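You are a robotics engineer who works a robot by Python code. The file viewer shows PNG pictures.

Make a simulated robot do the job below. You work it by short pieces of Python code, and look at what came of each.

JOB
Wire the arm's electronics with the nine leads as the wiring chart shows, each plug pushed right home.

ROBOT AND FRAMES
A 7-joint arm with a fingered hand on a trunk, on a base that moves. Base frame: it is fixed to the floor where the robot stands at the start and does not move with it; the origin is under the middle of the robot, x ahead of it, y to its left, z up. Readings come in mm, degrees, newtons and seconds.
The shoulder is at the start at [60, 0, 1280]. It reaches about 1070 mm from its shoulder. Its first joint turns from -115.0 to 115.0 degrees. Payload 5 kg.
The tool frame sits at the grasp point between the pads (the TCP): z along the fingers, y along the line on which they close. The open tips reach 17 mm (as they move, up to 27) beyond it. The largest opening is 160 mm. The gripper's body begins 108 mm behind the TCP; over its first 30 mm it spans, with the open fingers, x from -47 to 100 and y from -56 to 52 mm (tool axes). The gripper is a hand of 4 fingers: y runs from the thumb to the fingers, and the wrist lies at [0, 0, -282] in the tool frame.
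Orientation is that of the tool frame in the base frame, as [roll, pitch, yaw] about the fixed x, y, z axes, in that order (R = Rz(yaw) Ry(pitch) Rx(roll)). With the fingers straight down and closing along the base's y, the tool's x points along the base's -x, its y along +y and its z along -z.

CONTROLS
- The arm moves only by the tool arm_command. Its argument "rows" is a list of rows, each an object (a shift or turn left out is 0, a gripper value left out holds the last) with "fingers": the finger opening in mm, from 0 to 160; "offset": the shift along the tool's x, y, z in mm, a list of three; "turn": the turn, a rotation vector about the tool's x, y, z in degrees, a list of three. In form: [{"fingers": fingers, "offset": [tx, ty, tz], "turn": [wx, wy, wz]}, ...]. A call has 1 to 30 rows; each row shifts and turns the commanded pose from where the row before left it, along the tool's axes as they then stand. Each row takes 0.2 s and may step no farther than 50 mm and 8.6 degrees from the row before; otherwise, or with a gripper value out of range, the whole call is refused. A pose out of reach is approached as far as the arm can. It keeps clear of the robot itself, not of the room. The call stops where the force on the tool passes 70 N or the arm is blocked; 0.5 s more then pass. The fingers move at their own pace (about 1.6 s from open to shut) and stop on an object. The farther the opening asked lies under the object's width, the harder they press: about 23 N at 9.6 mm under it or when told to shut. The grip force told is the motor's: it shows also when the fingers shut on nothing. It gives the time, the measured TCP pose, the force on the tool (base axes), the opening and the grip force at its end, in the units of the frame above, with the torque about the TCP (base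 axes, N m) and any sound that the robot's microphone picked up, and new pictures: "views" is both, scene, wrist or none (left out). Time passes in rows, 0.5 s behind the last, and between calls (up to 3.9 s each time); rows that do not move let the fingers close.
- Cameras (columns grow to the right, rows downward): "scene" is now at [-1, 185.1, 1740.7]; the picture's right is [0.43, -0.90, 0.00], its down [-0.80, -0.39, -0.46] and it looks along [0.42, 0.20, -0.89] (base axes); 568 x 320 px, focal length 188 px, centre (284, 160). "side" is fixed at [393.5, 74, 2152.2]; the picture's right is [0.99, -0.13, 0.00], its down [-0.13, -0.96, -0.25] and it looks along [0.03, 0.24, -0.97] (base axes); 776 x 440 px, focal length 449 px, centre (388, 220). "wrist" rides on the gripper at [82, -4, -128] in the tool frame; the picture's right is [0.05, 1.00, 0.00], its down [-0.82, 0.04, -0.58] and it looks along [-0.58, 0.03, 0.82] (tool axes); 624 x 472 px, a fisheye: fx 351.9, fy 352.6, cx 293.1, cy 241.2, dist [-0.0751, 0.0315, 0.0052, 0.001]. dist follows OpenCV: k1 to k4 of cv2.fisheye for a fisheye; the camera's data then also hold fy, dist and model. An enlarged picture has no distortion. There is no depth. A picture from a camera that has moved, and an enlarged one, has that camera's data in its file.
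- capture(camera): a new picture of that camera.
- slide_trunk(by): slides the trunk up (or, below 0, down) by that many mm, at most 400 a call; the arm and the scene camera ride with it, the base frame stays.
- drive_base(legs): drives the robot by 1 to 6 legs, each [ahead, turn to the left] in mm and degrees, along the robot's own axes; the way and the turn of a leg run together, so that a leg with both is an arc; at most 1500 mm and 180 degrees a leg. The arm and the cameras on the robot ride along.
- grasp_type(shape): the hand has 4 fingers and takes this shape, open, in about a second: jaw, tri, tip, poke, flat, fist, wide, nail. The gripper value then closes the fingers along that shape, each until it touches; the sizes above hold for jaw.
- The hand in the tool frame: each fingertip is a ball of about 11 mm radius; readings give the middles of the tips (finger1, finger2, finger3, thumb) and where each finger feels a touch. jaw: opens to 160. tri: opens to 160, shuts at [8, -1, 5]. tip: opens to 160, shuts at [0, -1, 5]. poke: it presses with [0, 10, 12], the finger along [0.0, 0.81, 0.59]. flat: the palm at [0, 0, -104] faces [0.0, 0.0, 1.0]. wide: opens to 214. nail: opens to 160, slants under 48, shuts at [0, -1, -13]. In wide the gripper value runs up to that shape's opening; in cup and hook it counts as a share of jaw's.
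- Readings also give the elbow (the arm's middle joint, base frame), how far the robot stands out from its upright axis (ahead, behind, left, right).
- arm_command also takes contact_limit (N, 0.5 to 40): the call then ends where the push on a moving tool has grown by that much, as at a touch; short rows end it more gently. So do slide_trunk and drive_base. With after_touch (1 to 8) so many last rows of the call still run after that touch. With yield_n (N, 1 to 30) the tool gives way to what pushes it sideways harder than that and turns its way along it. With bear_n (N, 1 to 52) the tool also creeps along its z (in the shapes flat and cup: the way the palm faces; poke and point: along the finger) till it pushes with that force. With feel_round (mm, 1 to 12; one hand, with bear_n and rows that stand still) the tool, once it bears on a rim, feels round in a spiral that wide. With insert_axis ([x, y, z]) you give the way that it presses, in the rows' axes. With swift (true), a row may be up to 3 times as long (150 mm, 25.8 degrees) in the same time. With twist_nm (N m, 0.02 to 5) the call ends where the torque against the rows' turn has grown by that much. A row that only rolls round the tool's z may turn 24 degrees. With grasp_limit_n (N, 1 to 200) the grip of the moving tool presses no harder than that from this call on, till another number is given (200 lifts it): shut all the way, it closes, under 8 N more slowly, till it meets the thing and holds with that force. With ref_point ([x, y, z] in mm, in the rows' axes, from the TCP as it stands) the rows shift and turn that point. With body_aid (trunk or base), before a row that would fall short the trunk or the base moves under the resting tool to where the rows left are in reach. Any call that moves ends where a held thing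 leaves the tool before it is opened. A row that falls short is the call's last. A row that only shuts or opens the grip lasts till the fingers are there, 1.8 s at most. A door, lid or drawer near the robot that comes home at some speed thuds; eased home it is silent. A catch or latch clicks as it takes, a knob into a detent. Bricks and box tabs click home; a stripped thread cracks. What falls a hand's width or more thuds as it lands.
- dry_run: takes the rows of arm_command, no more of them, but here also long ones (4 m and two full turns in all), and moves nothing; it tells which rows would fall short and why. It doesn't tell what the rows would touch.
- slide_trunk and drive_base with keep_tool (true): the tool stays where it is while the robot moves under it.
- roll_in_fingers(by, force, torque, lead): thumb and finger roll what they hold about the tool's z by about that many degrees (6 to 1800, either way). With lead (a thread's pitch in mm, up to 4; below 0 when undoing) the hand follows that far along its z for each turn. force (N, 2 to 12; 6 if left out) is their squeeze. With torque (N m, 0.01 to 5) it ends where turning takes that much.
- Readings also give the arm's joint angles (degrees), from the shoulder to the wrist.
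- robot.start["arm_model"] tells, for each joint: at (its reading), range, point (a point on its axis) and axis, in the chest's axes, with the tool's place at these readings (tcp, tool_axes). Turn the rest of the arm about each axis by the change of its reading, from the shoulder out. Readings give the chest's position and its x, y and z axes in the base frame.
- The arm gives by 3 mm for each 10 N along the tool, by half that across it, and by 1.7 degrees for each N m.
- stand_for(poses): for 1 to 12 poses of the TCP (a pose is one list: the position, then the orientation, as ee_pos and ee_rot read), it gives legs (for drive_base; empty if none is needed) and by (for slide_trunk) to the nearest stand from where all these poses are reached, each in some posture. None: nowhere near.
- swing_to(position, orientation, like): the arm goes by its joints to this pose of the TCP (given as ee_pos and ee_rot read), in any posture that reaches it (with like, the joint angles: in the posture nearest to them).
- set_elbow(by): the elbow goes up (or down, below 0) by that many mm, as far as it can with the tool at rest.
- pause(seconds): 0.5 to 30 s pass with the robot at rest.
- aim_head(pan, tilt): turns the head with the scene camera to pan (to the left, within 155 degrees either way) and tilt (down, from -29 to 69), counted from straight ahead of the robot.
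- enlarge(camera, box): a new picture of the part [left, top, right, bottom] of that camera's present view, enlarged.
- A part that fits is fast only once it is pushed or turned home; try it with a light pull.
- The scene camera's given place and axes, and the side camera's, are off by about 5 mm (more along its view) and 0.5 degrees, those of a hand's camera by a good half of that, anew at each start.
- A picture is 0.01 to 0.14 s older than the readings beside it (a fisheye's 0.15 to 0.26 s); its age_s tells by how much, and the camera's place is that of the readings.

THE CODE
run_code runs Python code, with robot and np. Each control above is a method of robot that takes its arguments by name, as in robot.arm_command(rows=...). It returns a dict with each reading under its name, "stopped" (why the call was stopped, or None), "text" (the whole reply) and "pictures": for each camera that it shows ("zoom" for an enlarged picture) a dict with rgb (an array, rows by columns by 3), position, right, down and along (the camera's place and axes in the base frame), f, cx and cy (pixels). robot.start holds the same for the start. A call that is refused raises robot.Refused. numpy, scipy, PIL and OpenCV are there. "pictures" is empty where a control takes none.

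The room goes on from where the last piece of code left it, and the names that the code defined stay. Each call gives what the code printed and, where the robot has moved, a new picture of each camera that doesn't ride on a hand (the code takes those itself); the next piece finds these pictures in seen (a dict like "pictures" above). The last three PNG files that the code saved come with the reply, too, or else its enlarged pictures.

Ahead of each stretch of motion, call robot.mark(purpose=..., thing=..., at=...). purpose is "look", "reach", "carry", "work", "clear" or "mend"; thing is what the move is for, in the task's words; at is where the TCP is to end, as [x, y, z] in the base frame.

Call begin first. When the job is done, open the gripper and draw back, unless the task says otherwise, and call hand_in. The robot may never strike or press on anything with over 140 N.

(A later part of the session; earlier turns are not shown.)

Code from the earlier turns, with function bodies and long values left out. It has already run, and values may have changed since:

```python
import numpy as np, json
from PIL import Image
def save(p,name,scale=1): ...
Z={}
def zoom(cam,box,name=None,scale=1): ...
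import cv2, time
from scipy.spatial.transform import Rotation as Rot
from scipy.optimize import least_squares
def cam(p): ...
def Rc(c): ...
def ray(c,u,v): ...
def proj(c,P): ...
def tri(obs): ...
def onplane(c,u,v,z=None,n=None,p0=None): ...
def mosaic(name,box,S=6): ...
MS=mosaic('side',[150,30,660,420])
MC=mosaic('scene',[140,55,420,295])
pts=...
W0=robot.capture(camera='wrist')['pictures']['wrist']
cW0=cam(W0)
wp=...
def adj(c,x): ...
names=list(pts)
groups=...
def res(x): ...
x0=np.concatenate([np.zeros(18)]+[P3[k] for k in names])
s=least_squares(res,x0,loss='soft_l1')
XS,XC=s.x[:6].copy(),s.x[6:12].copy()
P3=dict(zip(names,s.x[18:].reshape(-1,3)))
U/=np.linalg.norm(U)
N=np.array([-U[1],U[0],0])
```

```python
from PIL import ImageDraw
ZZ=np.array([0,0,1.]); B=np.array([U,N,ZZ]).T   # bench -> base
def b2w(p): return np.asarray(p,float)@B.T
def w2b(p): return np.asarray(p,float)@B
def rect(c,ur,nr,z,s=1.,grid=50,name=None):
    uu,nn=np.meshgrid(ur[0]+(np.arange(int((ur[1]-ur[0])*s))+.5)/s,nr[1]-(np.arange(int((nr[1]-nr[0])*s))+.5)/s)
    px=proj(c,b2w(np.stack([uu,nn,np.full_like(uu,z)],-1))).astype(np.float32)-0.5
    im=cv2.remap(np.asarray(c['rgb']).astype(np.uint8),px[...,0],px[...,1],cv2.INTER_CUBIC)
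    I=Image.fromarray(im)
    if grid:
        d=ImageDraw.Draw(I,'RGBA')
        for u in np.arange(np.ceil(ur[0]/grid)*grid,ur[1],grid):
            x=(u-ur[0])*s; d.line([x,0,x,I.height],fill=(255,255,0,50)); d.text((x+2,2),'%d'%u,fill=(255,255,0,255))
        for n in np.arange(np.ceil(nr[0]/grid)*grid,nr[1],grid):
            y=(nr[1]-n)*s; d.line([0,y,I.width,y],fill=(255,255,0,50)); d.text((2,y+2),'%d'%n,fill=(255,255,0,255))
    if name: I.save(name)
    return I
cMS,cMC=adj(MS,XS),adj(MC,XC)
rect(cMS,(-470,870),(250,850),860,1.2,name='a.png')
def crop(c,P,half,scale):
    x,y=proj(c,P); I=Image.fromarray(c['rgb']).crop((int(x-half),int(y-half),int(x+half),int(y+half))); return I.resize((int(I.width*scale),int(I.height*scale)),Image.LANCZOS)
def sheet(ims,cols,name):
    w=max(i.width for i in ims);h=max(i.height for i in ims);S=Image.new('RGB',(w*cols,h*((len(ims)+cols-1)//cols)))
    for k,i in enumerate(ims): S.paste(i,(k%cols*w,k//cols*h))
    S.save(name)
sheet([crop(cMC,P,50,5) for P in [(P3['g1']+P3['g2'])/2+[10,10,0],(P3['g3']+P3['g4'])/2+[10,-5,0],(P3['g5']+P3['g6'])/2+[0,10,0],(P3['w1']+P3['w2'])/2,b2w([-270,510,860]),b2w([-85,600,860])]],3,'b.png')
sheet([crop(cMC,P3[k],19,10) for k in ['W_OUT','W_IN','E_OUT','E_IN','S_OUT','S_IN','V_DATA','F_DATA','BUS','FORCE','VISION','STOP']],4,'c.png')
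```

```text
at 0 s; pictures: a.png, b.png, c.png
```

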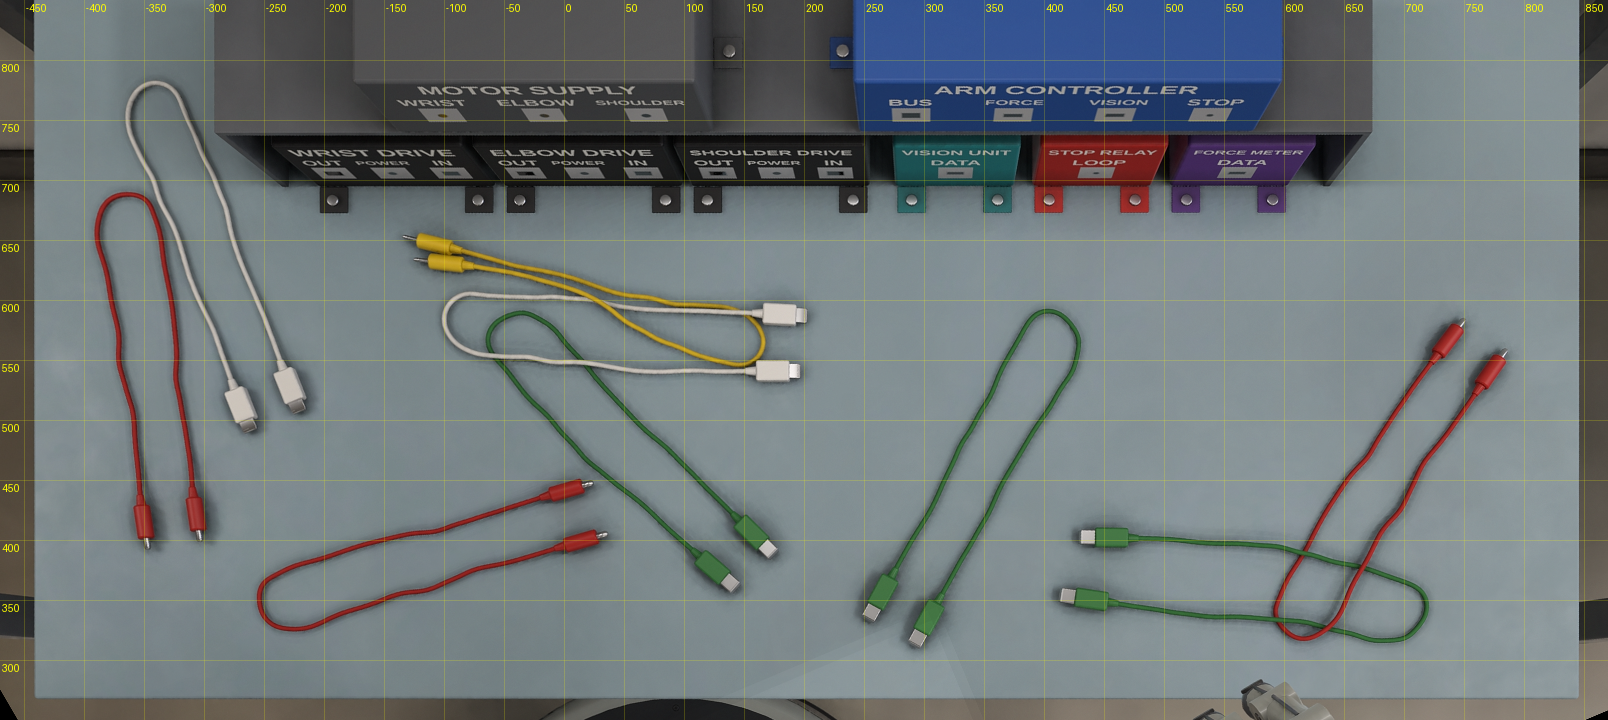

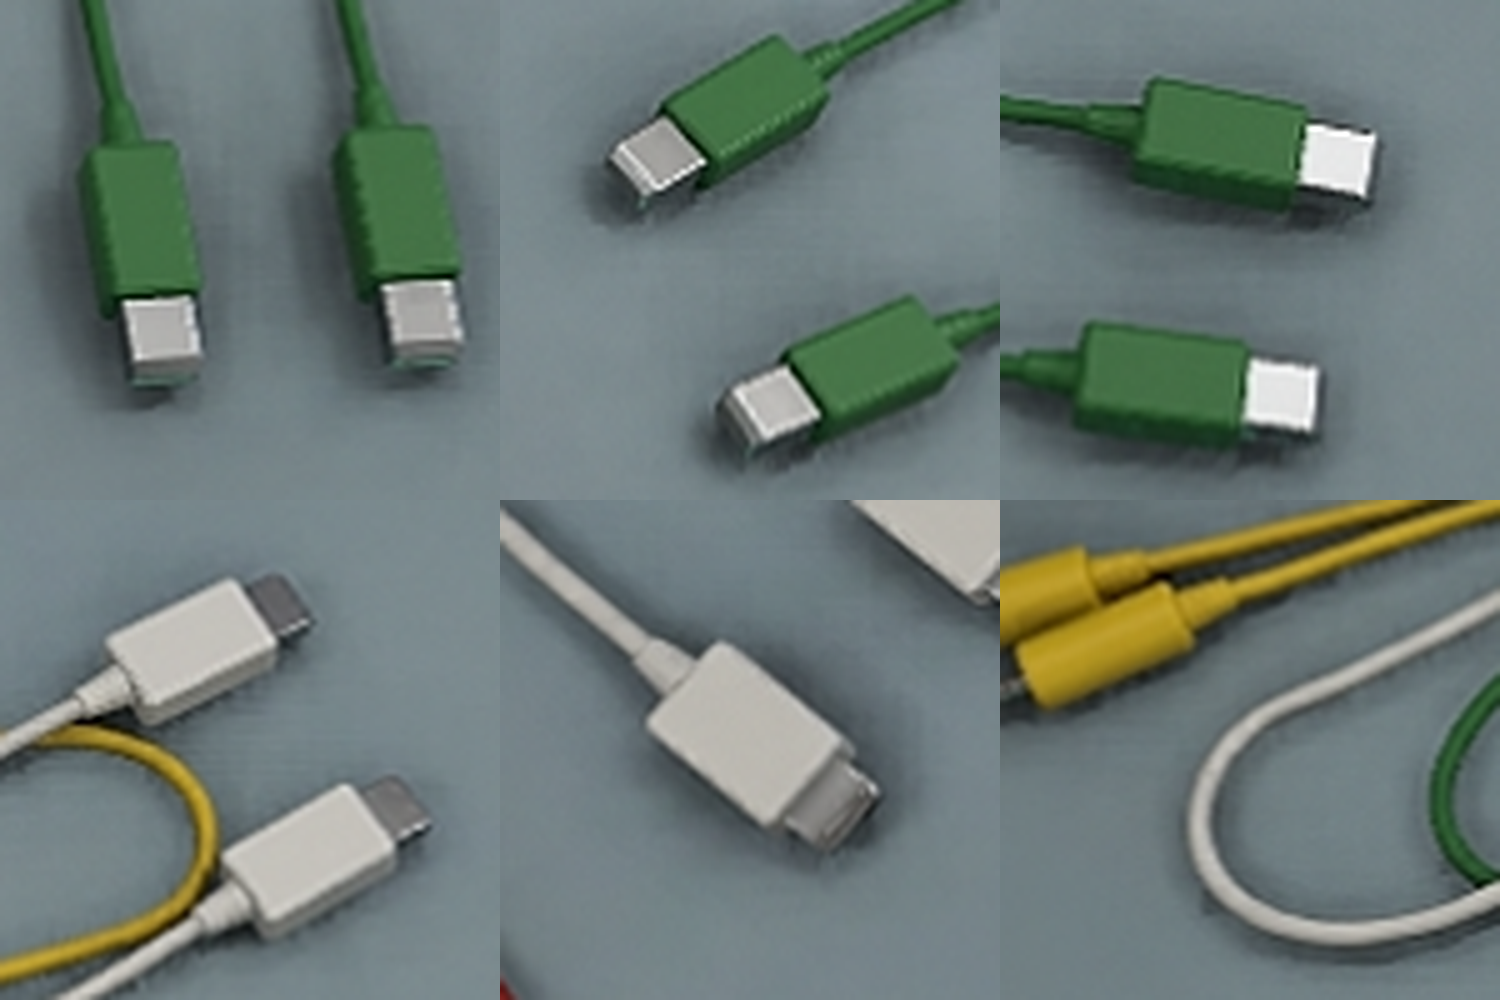

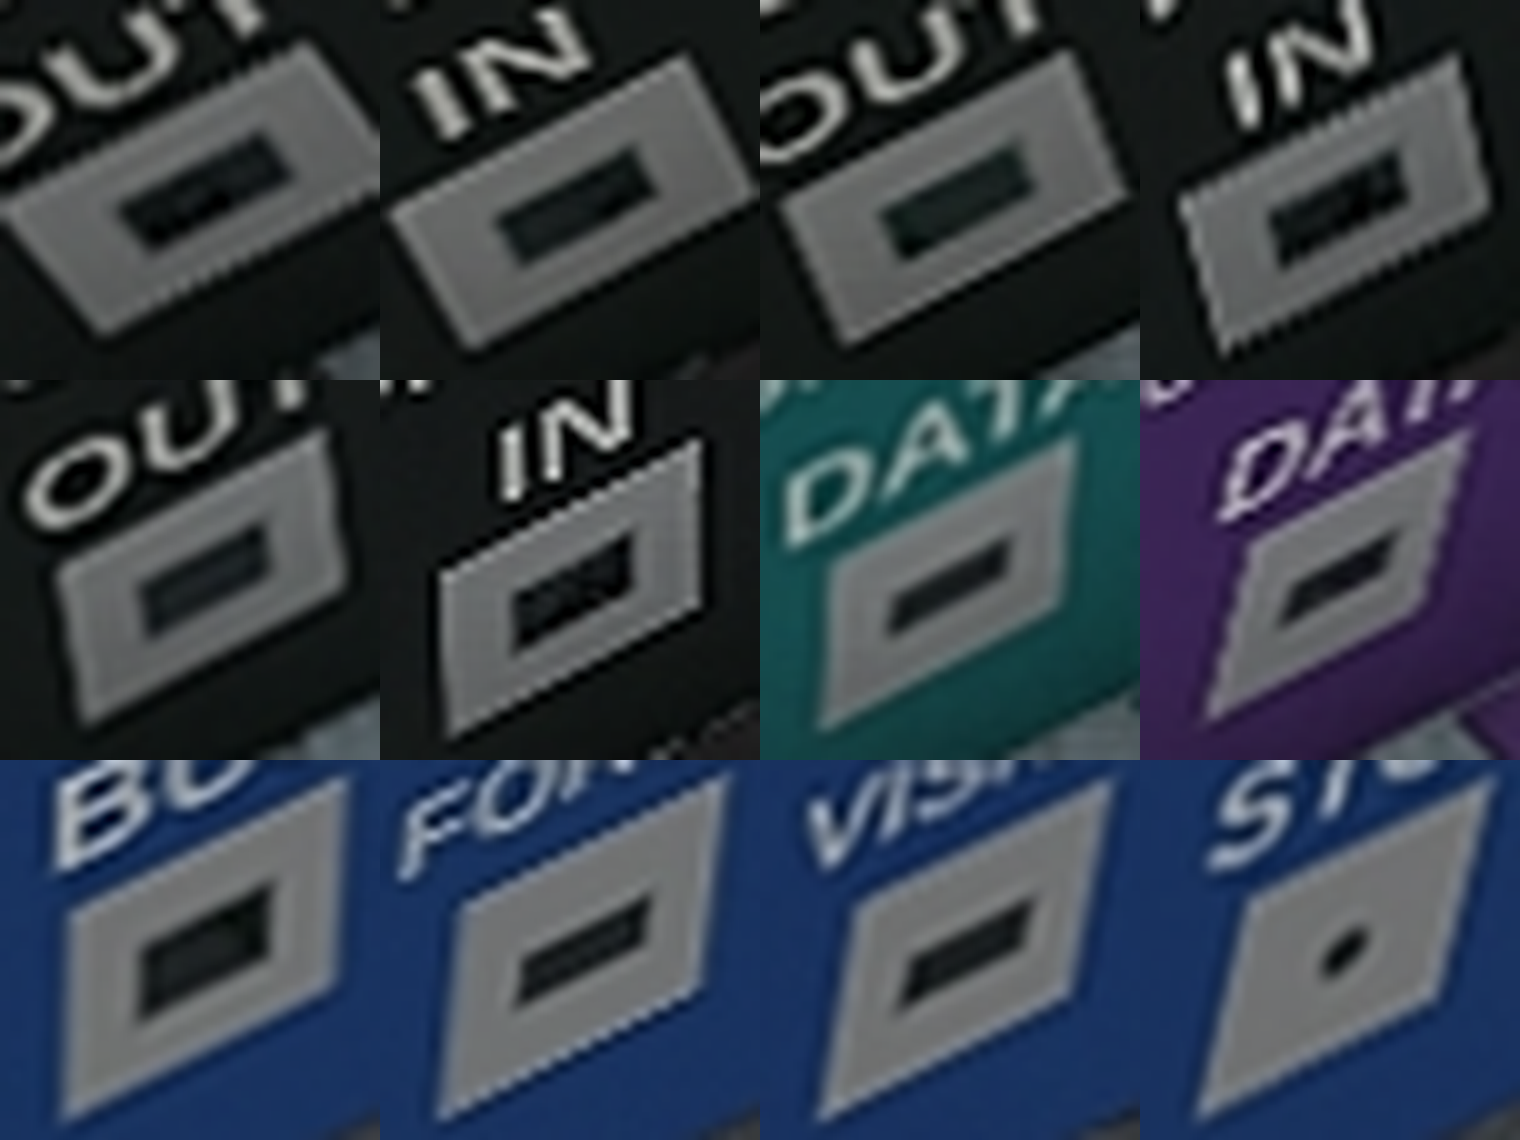

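```python
AM=robot.start['arm_model']; q_at=np.array(AM['at']); QR=np.array(AM['range']); AP=np.array(AM['point']); AA=np.array(AM['axis']); AA/=np.linalg.norm(AA,axis=1)[:,None]
CH=np.array(robot.start['chest position'])
def fk(q,chest=None,full=False):
    R=np.eye(3);t=np.zeros(3);ps=[];ax=[]
    for i in range(7):
        ps.append(R@AP[i]+t);ax.append(R@AA[i])
        Ri=Rot.from_rotvec(AA[i]*np.radians(q[i]-q_at[i])).as_matrix()
        t=t+R@(AP[i]-Ri@AP[i]);R=R@Ri
    ch=CH if chest is None else chest
    p=R@np.array(AM['tcp'])+t+ch; Rt=R@np.array(AM['tool_axes']).T
    return (p,Rt,np.array(ps)+ch,np.array(ax)) if full else (p,Rt)
def Rtool(head,tilt,roll=0):
    # head: bench heading of the plug (deg from u); tilt: hand leans back toward the cable; roll about the plug axis
    h=b2w([np.cos(np.radians(head)),np.sin(np.radians(head)),0]); t=np.radians(tilt)
    z=h*np.sin(t)-ZZ*np.cos(t); x=-h*np.cos(t)-ZZ*np.sin(t); R=np.array([x,np.cross(z,x),z]).T
    return Rot.from_rotvec(h*np.radians(roll)).as_matrix()@R
def ik(p,R,q0,it=60,up=True):
    q=np.array(q0,float)
    for k in range(it):
        pp,RR,ps,ax=fk(q,full=True)
        e=np.r_[(p-pp)/300,Rot.from_matrix(R@RR.T).as_rotvec()]
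        J=np.array([np.r_[np.cross(ax[i],pp-ps[i])/300,ax[i]] for i in range(7)]).T
        Jp=J.T@np.linalg.inv(J@J.T+1e-4*np.eye(6)); dq=Jp@e
        if up:
            g=np.array([np.cross(ax[i],ps[3]-ps[i])[2]/300 if i<3 else 0 for i in range(7)])*0.5
            g[0]-=2*np.radians(max(0,q[0]-100)+min(0,q[0]+100))
            dq+=(np.eye(7)-Jp@J)@g*(k<it-8)
        m=np.abs(dq).max()
        q+=np.degrees(dq)*min(1,.3/max(m,1e-9))
    return q,np.linalg.norm(e)
PL={'R1a':(-307,418,-82),'R1b':(-351,412,-84),'W1a':(-229,528,-66),'W1b':(-270,512,-66),'Y1':(-108,647,166),'Y2':(-100,631,173),'W2a':(180,588,-2),'W2b':(174,541,0),'G1a':(153,408,-44),'G1b':(125,377,-38),'R2a':(3,441,15),'R2b':(14,398,12),'G2a':(265,357,-118),'G2b':(303,337,-118),'G3a':(455,402,180),'G3b':(440,351,173),'R3a':(735,565,50),'R3b':(771,540,52)}
SK=['W_PWR','E_OUT','S_OUT','S_IN','V_DATA','F_DATA','M_W','BUS','STOP']
wr=lambda a:(a+180)%360-180
for seed in ([-60,20,0,90,-50,90,-130],[-60,20,0,90,50,-90,0]):
    print('seed',seed)
    for k,(u,n,h) in list(PL.items())[::2]+[(k,(w2b(P3[k])[0],675,90)) for k in SK]:
        z=P3[k][2] if k in SK else 865
        q,e=ik(b2w([u,n,z]),Rtool(h,25),seed); print(k,wr(q).round(0),round(e,3))
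```

```text
seed [-60, 20, 0, 90, -50, 90, -130]
R1a [-96.  64.   0.  80.  -6.  70.  90.] 0.0
W1a [-88.  72.  -0.  62. -22.  84.  69.] 0.0
Y1 [-62.  60.   2.  89.  37.  36. 148.] 0.0
W2a [-59.  58.  -1.  95. -55.  42.  29.] 0.0
G1a [-58.  51.  -1. 115. -42.  41.  60.] 0.0
R2a [-84.  49.  -2. 123. -72.  31.  63.] 0.0
G2a [-27.  54.   0. 106. -17.  53.  75.] 0.0
G3a [-5. 65.  0. 77. -3. 70. 95.] 0.0
R3a [  -5.   84.    1.   35.   -2.   43. -121.] 0.0
W_PWR [-84.  54.  -7.  98. -36.   7. -36.] 0.0
E_OUT [-72.  52.  -5. 103. -20.   0. -60.] 0.0
S_OUT [-46.  52.   6. 103. -14.   0. -87.] 0.0
S_IN [ -32.   55.   12.   98.   -1.    5. -114.] 0.0
V_DATA [ -25.   58.    9.   90.   19.   14. -146.] 0.0
F_DATA [ -15.   75.    1.   51.   15.   45. -164.] 0.0
M_W [-71.  38.  -0. 105. -24.  15. -63.] 0.0
BUS [ -32.   42.    4.   97.   18.   23. -141.] 0.0
STOP [ -18.   58.    1.   66.   13.   46. -160.] 0.0
seed [-60, 20, 0, 90, 50, -90, 0]
R1a [ -96.   64.    0.   80. -148.  -70.  -51.] 0.0
W1a [ -88.   72.    0.   62. -154.  -84.  -62.] 0.0
Y1 [ -64.   60.   -1.   89. -120.  -38.  -15.] 0.0
W2a [ -58.   58.    0.   95.  145.  -42. -129.] 0.0
G1a [-57.  51.   0. 115. 158. -42. -97.] 0.0
R2a [ -82.   49.    0.  123.  122.  -32. -100.] 0.0
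G2a [ -27.   54.    0.  106. -169.  -53.  -78.] 0.0
G3a [-5. 65. -1. 77. -2. 70. 94.] 0.0
R3a [  -7.   84.   -6.   35. -150.  -43.   78.] 0.0
W_PWR [-86.  55. -10.  98. -19.   6. -51.] 0.0
E_OUT [-72.  52.  -5. 103. -38.   0. -42.] 0.0
S_OUT [-51.  52.  -0. 103. -92.  -4.  -4.] 0.0
S_IN [ -42.   54.   -2.   98. -110.  -11.   10.] 0.0
V_DATA [ -33.   57.   -2.   90. -123.  -19.   19.] 0.0
F_DATA [ -17.   75.   -2.   51. -137.  -46.   38.] 0.0
M_W [-67.  38.   4. 105. -34.  16. -55.] 0.0
BUS [ -38.   42.   -4.   97. -138.  -25.   41.] 0.0
STOP [ -19.   58.   -2.   66. -140.  -47.   42.] 0.0
at 0 s; pictures: none, as the robot has not moved
```

```python
ST={}
def upd(r):
    ST.update({k:v for k,v in r.items() if k not in('pictures',)}); return r
def Rof(r): return Rot.from_euler('xyz',r['ee_rot'],degrees=True).as_matrix()
upd(robot.start)
robot.mark(purpose='reach',thing='green lead plug',at=b2w([455,402,865]).round().tolist())
r=upd(robot.grasp_type(shape='nail')); print(r['text'])
W1=robot.capture(camera='wrist')['pictures']['wrist']; save(W1,'a.png',2)
zoom('side',[400,340,577,440],'b.png',1.5)
zoom('scene',[400,40,568,150],'c.png',2)
```

```text
t: 0.9
ee_pos: [518.3, -108.3, 1328.8]
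ee_rot: [-179.9, 0.0, -180.0]
contact_force: [-0.5, -0.3, 0.8]
moment: [-0.02, -0.01, 0.01]
gripper_width: 160.3
finger_force: 0.0
shape: nail
fingertips: [[29.6, 123.7, -14.1], [0.4, 90.5, 7.4], [-30.2, 123.2, -14.0], [-0.1, -93.0, 2.7]]
joint angles: [-19.8, 7.3, -36.4, 97.0, -23.0, 92.2, -134.7]
elbow: [144.4, 6.8, 1659.6]
trunk travel left (down, up): [-889.0, 101.0]
robot x, y, heading: [0.5, 1.7, -0.1]
stands out: [586.0, 302.0, 345.0, 345.0]
chest position: [0.8, -0.3, 1279.9]
chest axes: [[1.0, 0.0, 0.0], [0.0, 1.0, 0.0], [0.0, 0.0, 1.0]]
head pan, tilt: [25.8, 62.4]
at 1 s; pictures: scene, side, a.png, b.png, c.png
```

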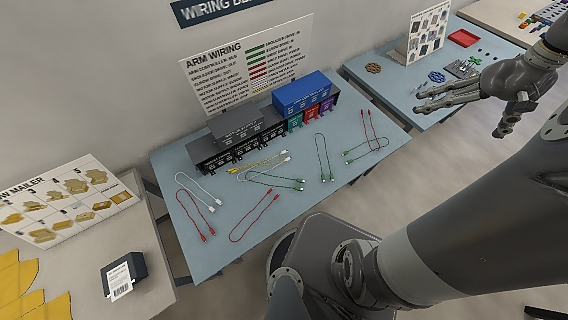

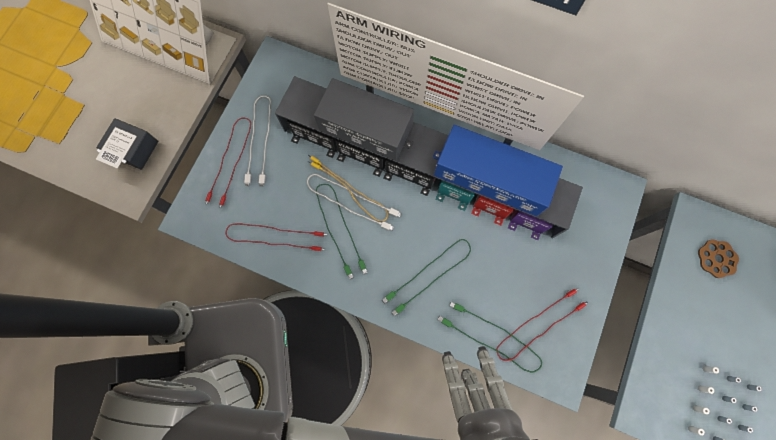

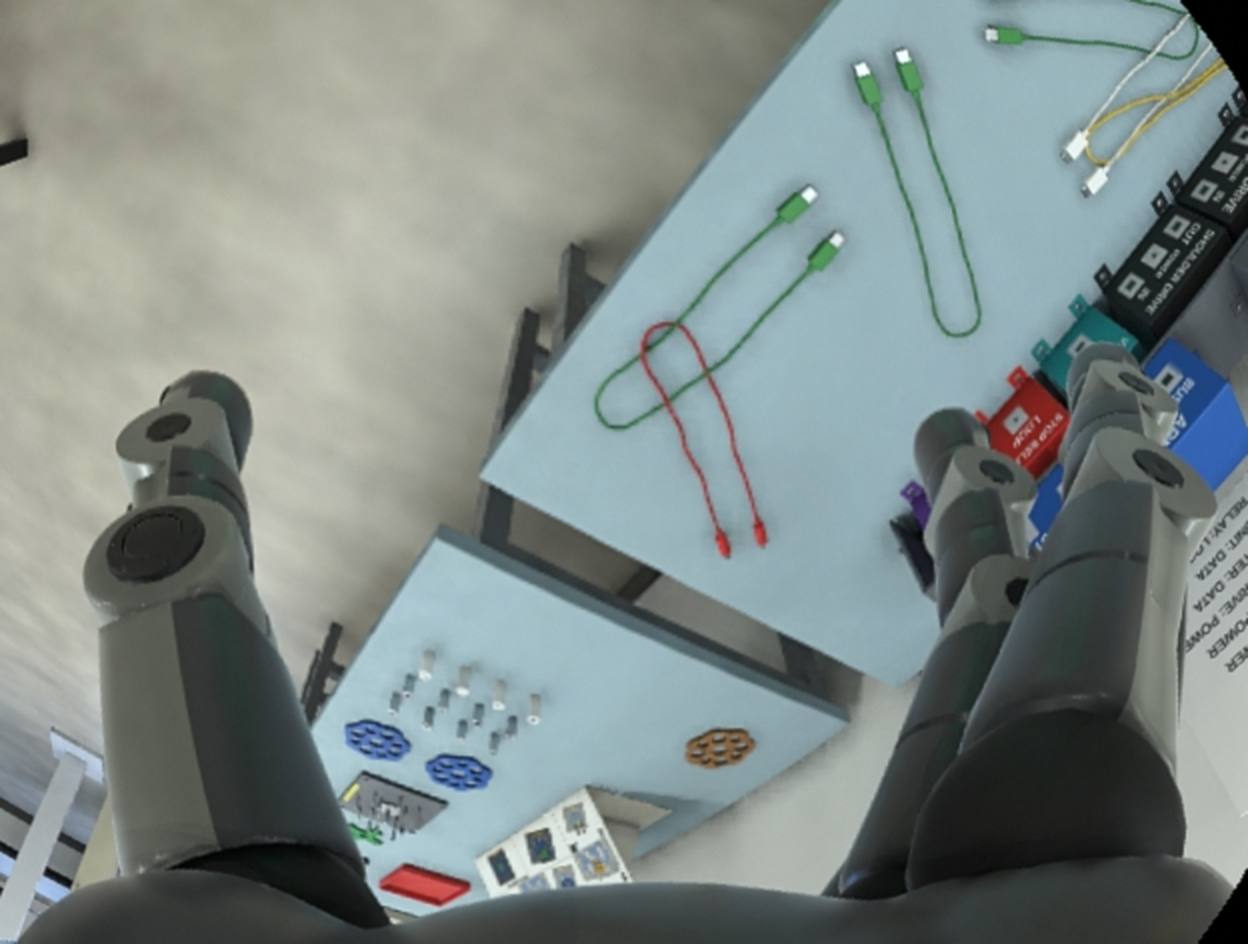

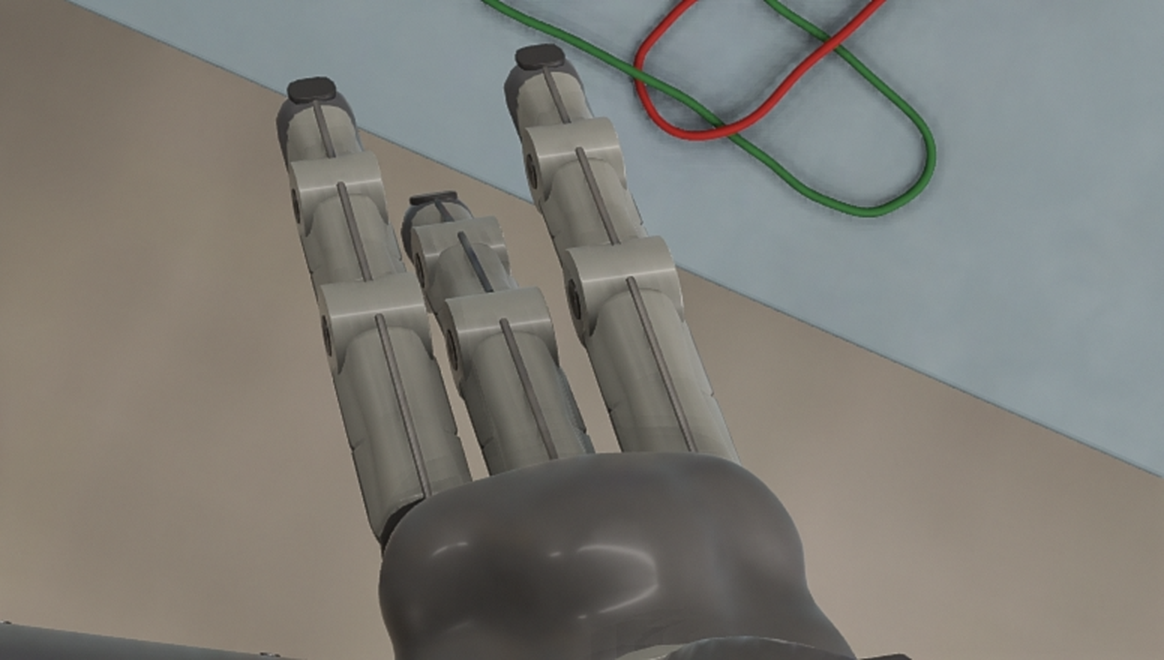

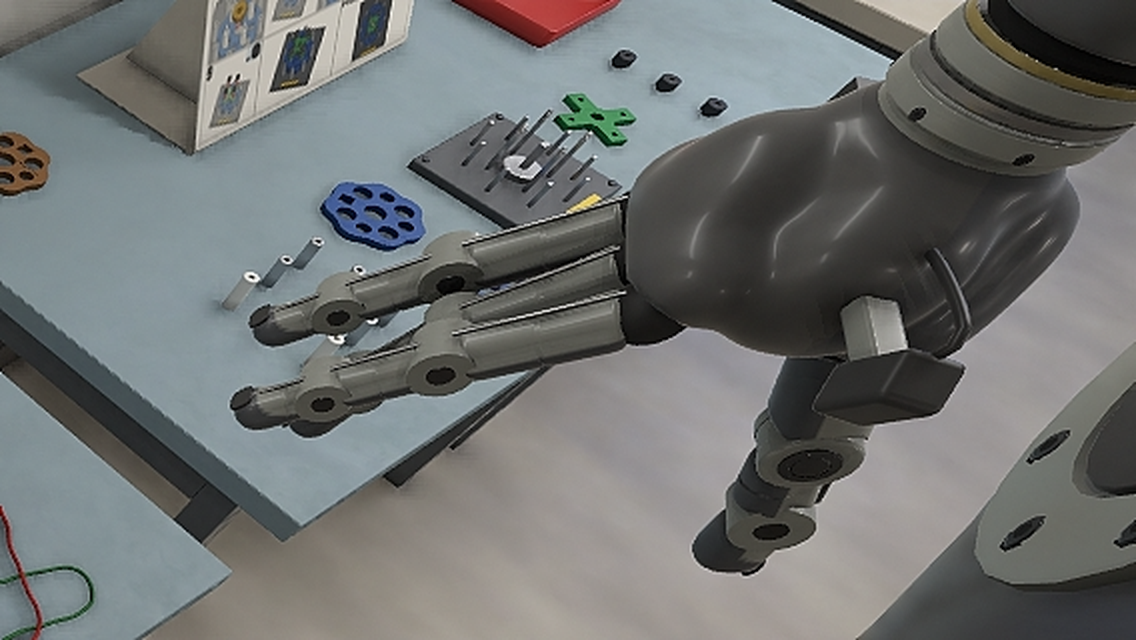

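```python
from scipy.interpolate import CubicSpline, PchipInterpolator
from scipy.spatial.transform import Slerp, RotationSpline
def cur(): return np.array(ST['ee_pos'],float),Rof(ST)
def torows(poses,p0,R0,fingers=None):
    rows=[];p,R=p0,R0
    for i,(pn,Rn) in enumerate(poses):
        row={'offset':[round(float(v),3) for v in R.T@(pn-p)],'turn':[round(float(v),4) for v in Rot.from_matrix(R.T@Rn).as_rotvec(degrees=True)]}
        f=fingers[i] if isinstance(fingers,(list,np.ndarray)) else fingers
        if f is not None: row['fingers']=float(f)
        rows.append(row);p,R=pn,Rn
    return rows
def path(wps,start=None,vmax=40,wmax=7.5,ease=True):
    p0,R0=cur() if start is None else start
    ps=[p0]+[np.asarray(w[0],float) for w in wps]; Rs=[R0]+[w[1] for w in wps]
    d=[max(np.linalg.norm(ps[i+1]-ps[i])/vmax,Rot.from_matrix(Rs[i].T@Rs[i+1]).magnitude()*57.3/wmax,1e-3) for i in range(len(wps))]
    s=np.r_[0,np.cumsum(d)]
    fp=PchipInterpolator(s,np.array(ps)@B); fr=Slerp(s,Rot.from_matrix(Rs))
    S=np.linspace(0,s[-1],400); P=fp(S); Q=fr(S)
    dd=np.maximum(np.linalg.norm(np.diff(P,axis=0),axis=1)/vmax,(Q[:-1].inv()*Q[1:]).magnitude()*57.3/wmax); c=np.r_[0,np.cumsum(dd+1e-9)]
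    n=int(np.ceil(c[-1]+(1.2 if ease else 0))); n=max(n,1)
    w=np.ones(n)
    if ease and n>=3: w[0]=.55;w[-1]=.35; 
    if ease and n>=5: w[-2]=.8
    t=np.cumsum(w)/w.sum()*c[-1]; ss=np.clip(np.interp(t,c,S),0,s[-1])
    return [(b2w(fp(x)),fr([x]).as_matrix()[0]) for x in ss]
def brief(r):
    p=w2b(r['ee_pos']); R=Rof(r)
    print('t',r['t'],'unz',p.round(1),'F(unz)',w2b(r['contact_force']).round(1),'w',r['gripper_width'],'ff',r['finger_force'],'q',np.round(r['joint angles']).astype(int).tolist(),'STOP:'+str(r['stopped']) if r['stopped'] else '')
    for l in r['text'].split('\n'):
        if not l.split(':')[0] in('t','ee_pos','ee_rot','contact_force','moment','gripper_width','finger_force','shape','joint angles','elbow','trunk travel left (down, up)','robot x, y, heading','stands out','chest position','chest axes','head pan, tilt'): print('   ',l)
def go(wps,fingers=None,vmax=40,wmax=7.5,ease=True,hold=0,**kw):
    p0,R0=cur(); poses=path(wps,None,vmax,wmax,ease); poses+=[poses[-1]]*hold
    rows=torows(poses,p0,R0,fingers)
    for i in range(0,len(rows),30):
        r=upd(robot.arm_command(rows=rows[i:i+30],**kw))
        if r['stopped']: break
    brief(r); p,R=cur(); print('    err',w2b(p-wps[-1][0]).round(1),w2b(Rot.from_matrix(R@wps[-1][1].T).as_rotvec(degrees=True)).round(2),'rows',len(rows))
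    return r
def dry(wps,start=None):
    p0,R0=cur(); r=robot.dry_run(rows=torows(wps,p0,R0)); print(r['text']); return r
r=dry([(b2w([350,380,1150]),Rtool(10,10)),(b2w([174,541,870]),Rtool(0,25)),(b2w([300,560,930]),Rtool(45,25)),(b2w([553,660,890]),Rtool(90,25))]); print(r.keys())
robot.mark(purpose='reach',thing='white lead plug',at=b2w([174,541,865]).round().tolist())
r=go([(b2w([330,400,1130]),Rtool(12,10))],fingers=30)
save(robot.capture(camera='wrist')['pictures']['wrist'],'a.png',2)
```

```text
every row is in reach
fingertips at the last pose, as now bent (base frame): [[691.0, 319.0, 892.0], [738.0, 333.0, 885.0], [719.0, 366.0, 917.0], [895.0, 238.0, 888.0]]
dict_keys(['stopped', 'text', 'every row is in reach', 'fingertips at the last pose, as now bent (base frame)', 'pictures'])
t 3.4 unz [ 330.1  398.3 1132.4] F(unz) [ 0.6 -0.2  0. ] w 31.4 ff 0.0 q [-43, 12, -18, 122, -17, 46, -54] 
    fingertips: [[29.9, 125.5, -15.1], [0.3, 24.6, -12.0], [-30.2, 124.5, -15.5], [0.5, -31.1, -13.8]]
    joints allow a turn about the tool's z of: [340.0, -120.0]
    err [ 0.1 -1.7  2.4] [-0.04  0.2  -0.08] rows 10
at 3 s; pictures: scene, side, a.png
```

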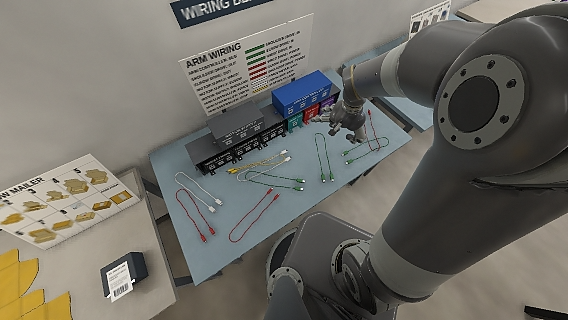

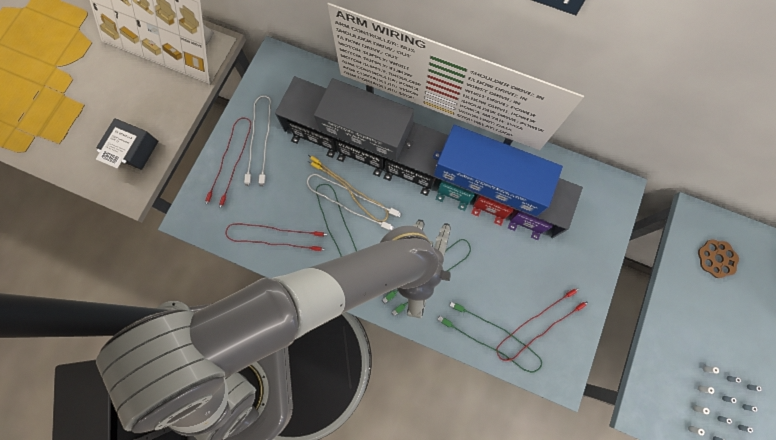

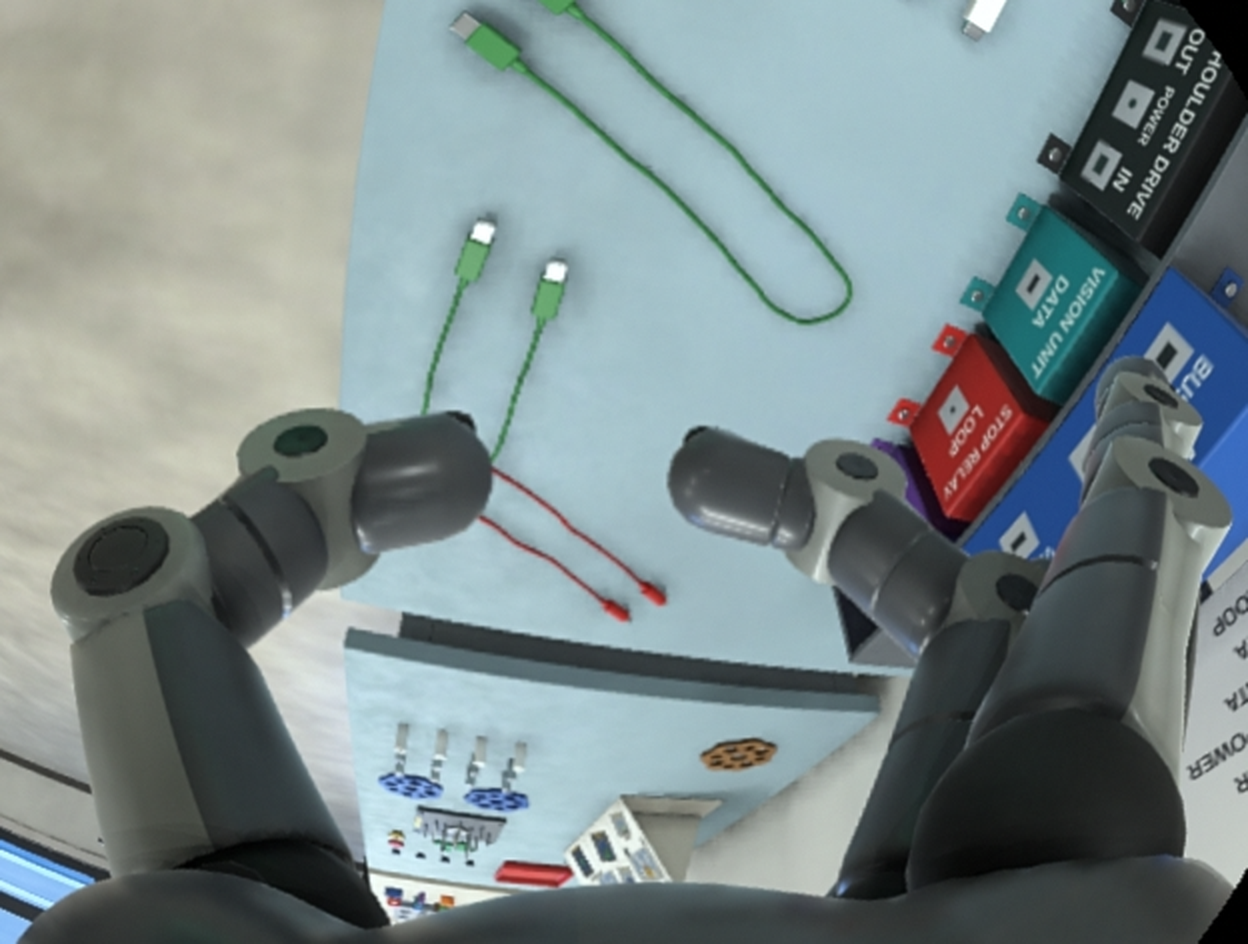

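```python
Wb=robot.capture(camera='wrist')['pictures']['wrist']
za=zoom('wrist',[205,95,309,173],'a.png',2)
zb=zoom('wrist',[215,0,319,78],'b.png',2)
zc=zoom('wrist',[440,0,624,230],'c.png',2)
for z in (Wb,za,zb,zc): print({a:b for a,b in z.items() if a!='rgb'},z['rgb'].shape)
```

```text
{'position': array([ 389.4,  203.9, 1245.6]), 'right': array([ 0.2787,  0.9603, -0.0106]), 'down': array([ 0.6786, -0.189 ,  0.7098]), 'along': array([ 0.6797, -0.205 , -0.7043]), 'f': 351.9, 'cx': 293.1, 'cy': 241.2, 'fy': 352.6, 'dist': array([-0.0751,  0.0315,  0.0052,  0.001 ]), 'model': 'fisheye', 'age_s': 0.21} (472, 624, 3)
{'position': array([ 389.4,  203.9, 1245.6]), 'right': array([ 0.2787,  0.9603, -0.0106]), 'down': array([ 0.6786, -0.189 ,  0.7098]), 'along': array([ 0.6797, -0.205 , -0.7043]), 'f': 1913.3, 'cx': 530.7, 'cy': 939.3, 'age_s': 0.21} (624, 624, 3)
{'position': array([ 389.4,  203.9, 1245.6]), 'right': array([ 0.2787,  0.9603, -0.0106]), 'down': array([ 0.6786, -0.189 ,  0.7098]), 'along': array([ 0.6797, -0.205 , -0.7043]), 'f': 1666.7, 'cx': 471.2, 'cy': 1462.7, 'age_s': 0.21} (624, 624, 3)
{'position': array([ 389.4,  203.9, 1245.6]), 'right': array([ 0.2787,  0.9603, -0.0106]), 'down': array([ 0.6786, -0.189 ,  0.7098]), 'along': array([ 0.6797, -0.205 , -0.7043]), 'f': 295.8, 'cx': -10.4, 'cy': 634.0, 'age_s': 0.21} (624, 624, 3)
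at 3 s; pictures: a.png, b.png, c.png
```

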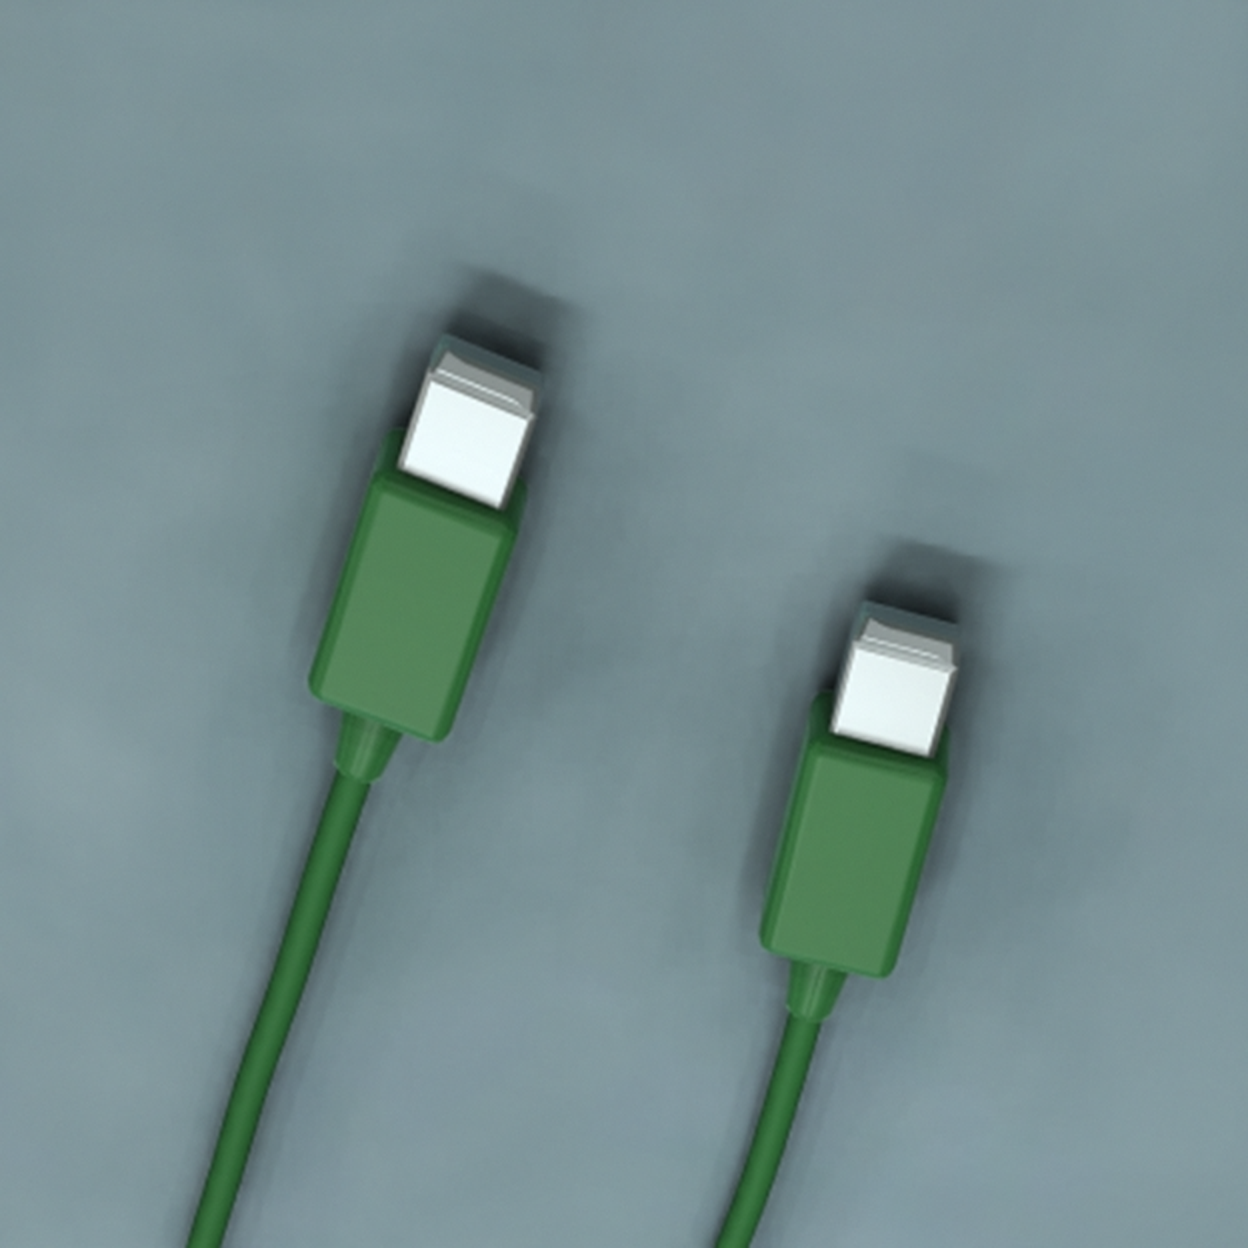

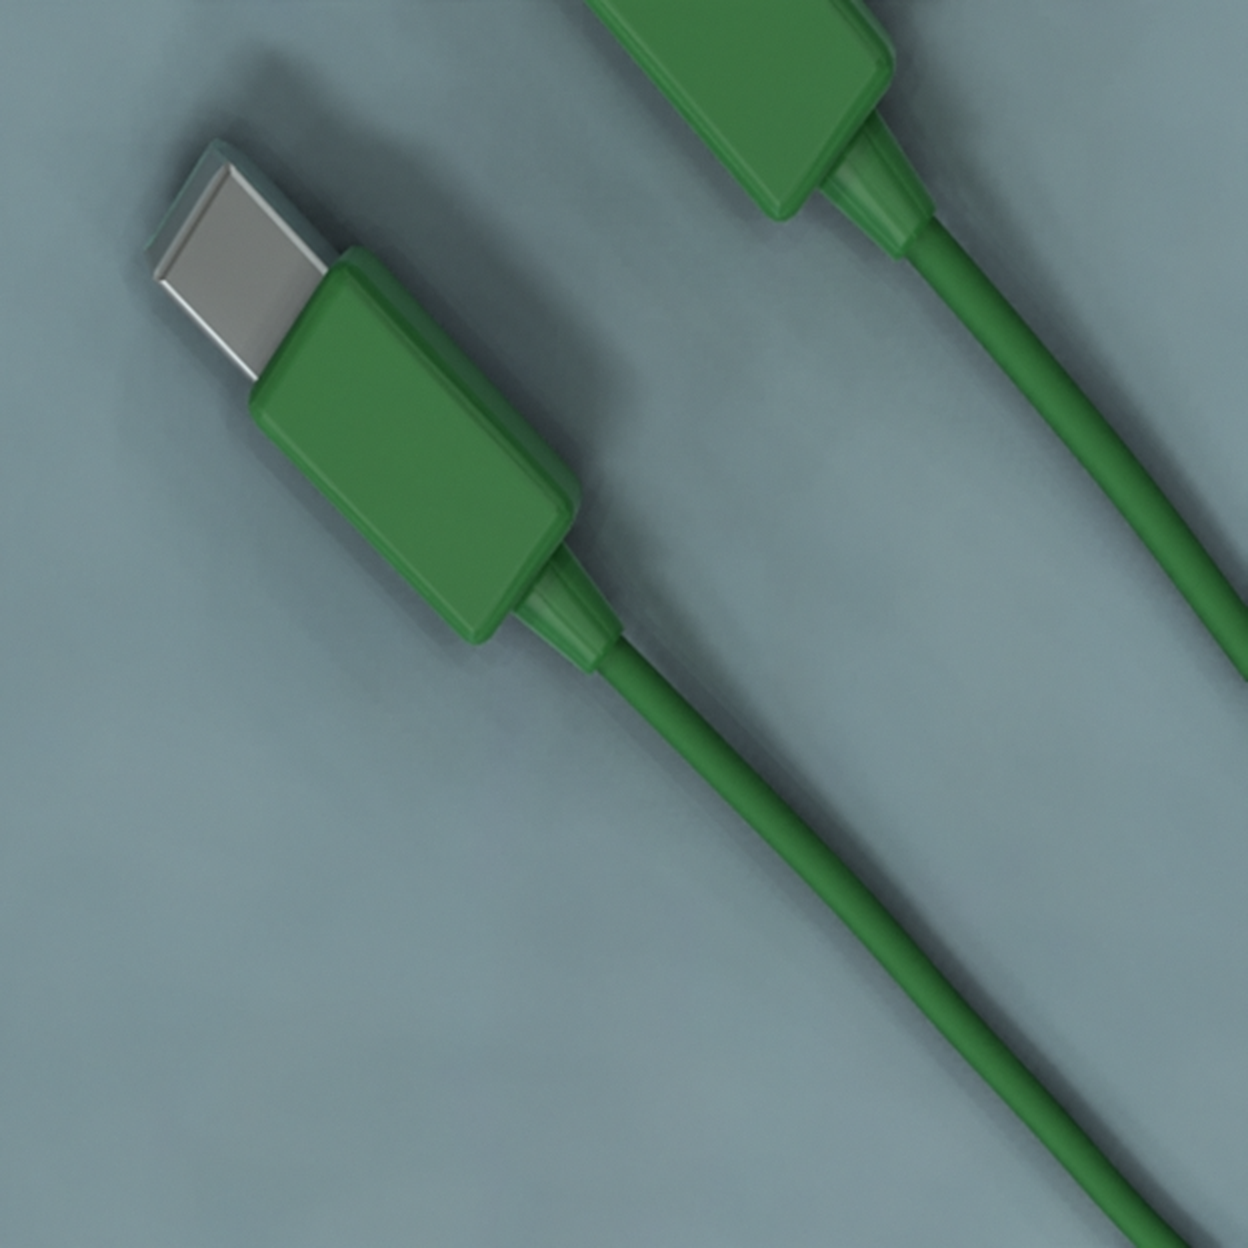

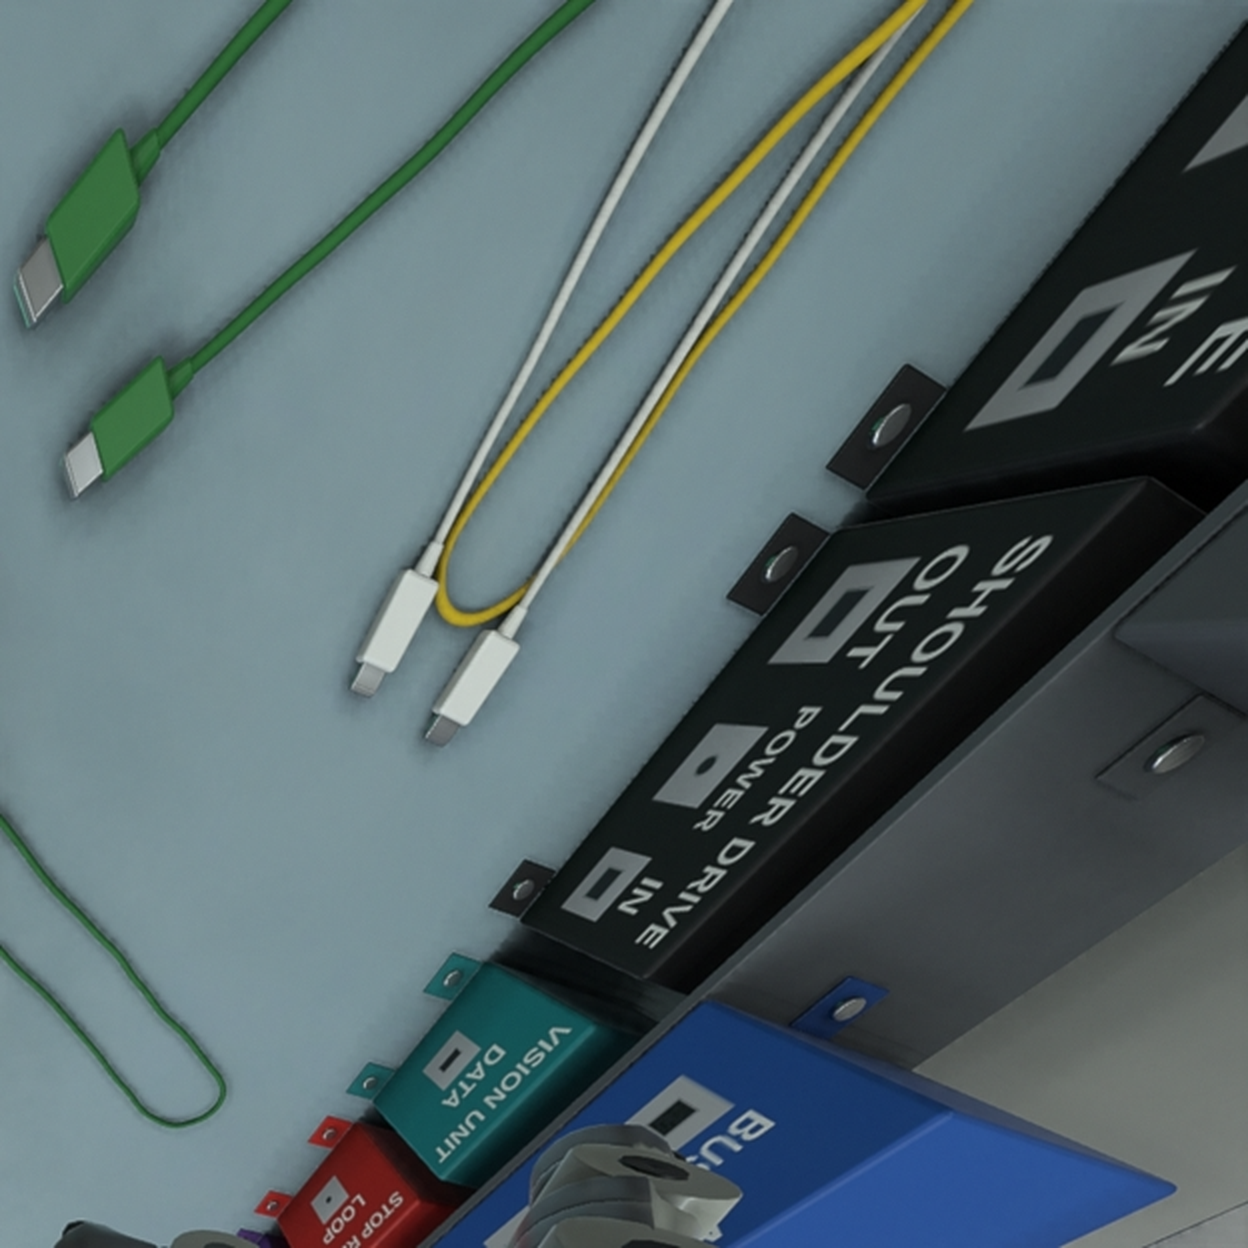

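```python
from scipy.ndimage import map_coordinates, gaussian_filter, gaussian_filter1d
SOCK=['W_OUT','W_PWR','W_IN','E_OUT','E_PWR','E_IN','S_OUT','S_PWR','S_IN','V_DATA','LOOP','F_DATA','M_W','M_E','M_S','BUS','FORCE','VISION','STOP']
SP={k:w2b(P3[k]) for k in SOCK}
def camimg(p):
    c=cam(p); c['rgb']=np.asarray(p['rgb']).astype(np.uint8); return c
def face(c,ctr,half=22,s=8):
    g=(np.arange(int(2*half*s))+.5)/s-half
    uu,zz=np.meshgrid(ctr[0]+g,ctr[2]-g)
    px=proj(c,b2w(np.stack([uu,np.full_like(uu,ctr[1]),zz],-1))).astype(np.float32)-.5
    return cv2.remap(c['rgb'],px[...,0],px[...,1],cv2.INTER_CUBIC)
def wz(P,half_mm,base=None):
    # enlarged wrist picture around a base-frame point
    c=base if base is not None else wristcam()
    d=np.linalg.norm(P-c['position']); x,y=proj(c,P); h=max(half_mm/d*352,40)
    x=np.clip(x,h,624-h) if h<312 else 312; y=np.clip(y,min(h,236),472-min(h,236))
    p=zoom('wrist',[max(0,x-h),max(0,y-h),min(624,x+h),min(472,y+h)]); c=camimg(p); c['tcp']=cur(); c['kind']='wrist'; return c
CAMT=None
def wristcam():
    p,R=cur(); c=dict(cW0); c['position']=p+R@CAMT[0]; c['right'],c['down'],c['along']=(R@CAMT[1]).T; return c
p,R=cur(); cb=cam(Wb); CAMT=(R.T@(cb['position']-p),R.T@Rc(cb)); print(CAMT)
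p,R=np.array(robot.start['ee_pos']),Rof(robot.start); print(R.T@(cW0['position']-p),R.T@Rc(cW0))
V1={k:wz(P3[k],45) for k in ['S_OUT','S_IN','V_DATA','LOOP']}
sheet([Image.fromarray(face(cMC,SP[k],22,5)) for k in SOCK]+[Image.fromarray(face(cMS,SP['S_IN'],22,5))]+[Image.fromarray(face(V1[k],SP[k],22,5)) for k in V1],6,'a.png')
sheet([Image.fromarray(V1[k]['rgb']) for k in V1],2,'b.png')
```

```text
(array([  82.0838655 ,   -2.4476526 , -129.05463193]), array([[ 0.048551  , -0.8137529 , -0.57917961],
       [ 0.99881783,  0.04094594,  0.02619865],
       [ 0.00239583, -0.5797669 ,  0.81477887]]))
[  81.1          -2.82531793 -129.09526552] [[ 0.05102205 -0.8158856  -0.57595785]
 [ 0.99869631  0.04078295  0.03069898]
 [-0.0015576  -0.5767733   0.81690277]]
at 3 s; pictures: a.png, b.png
```

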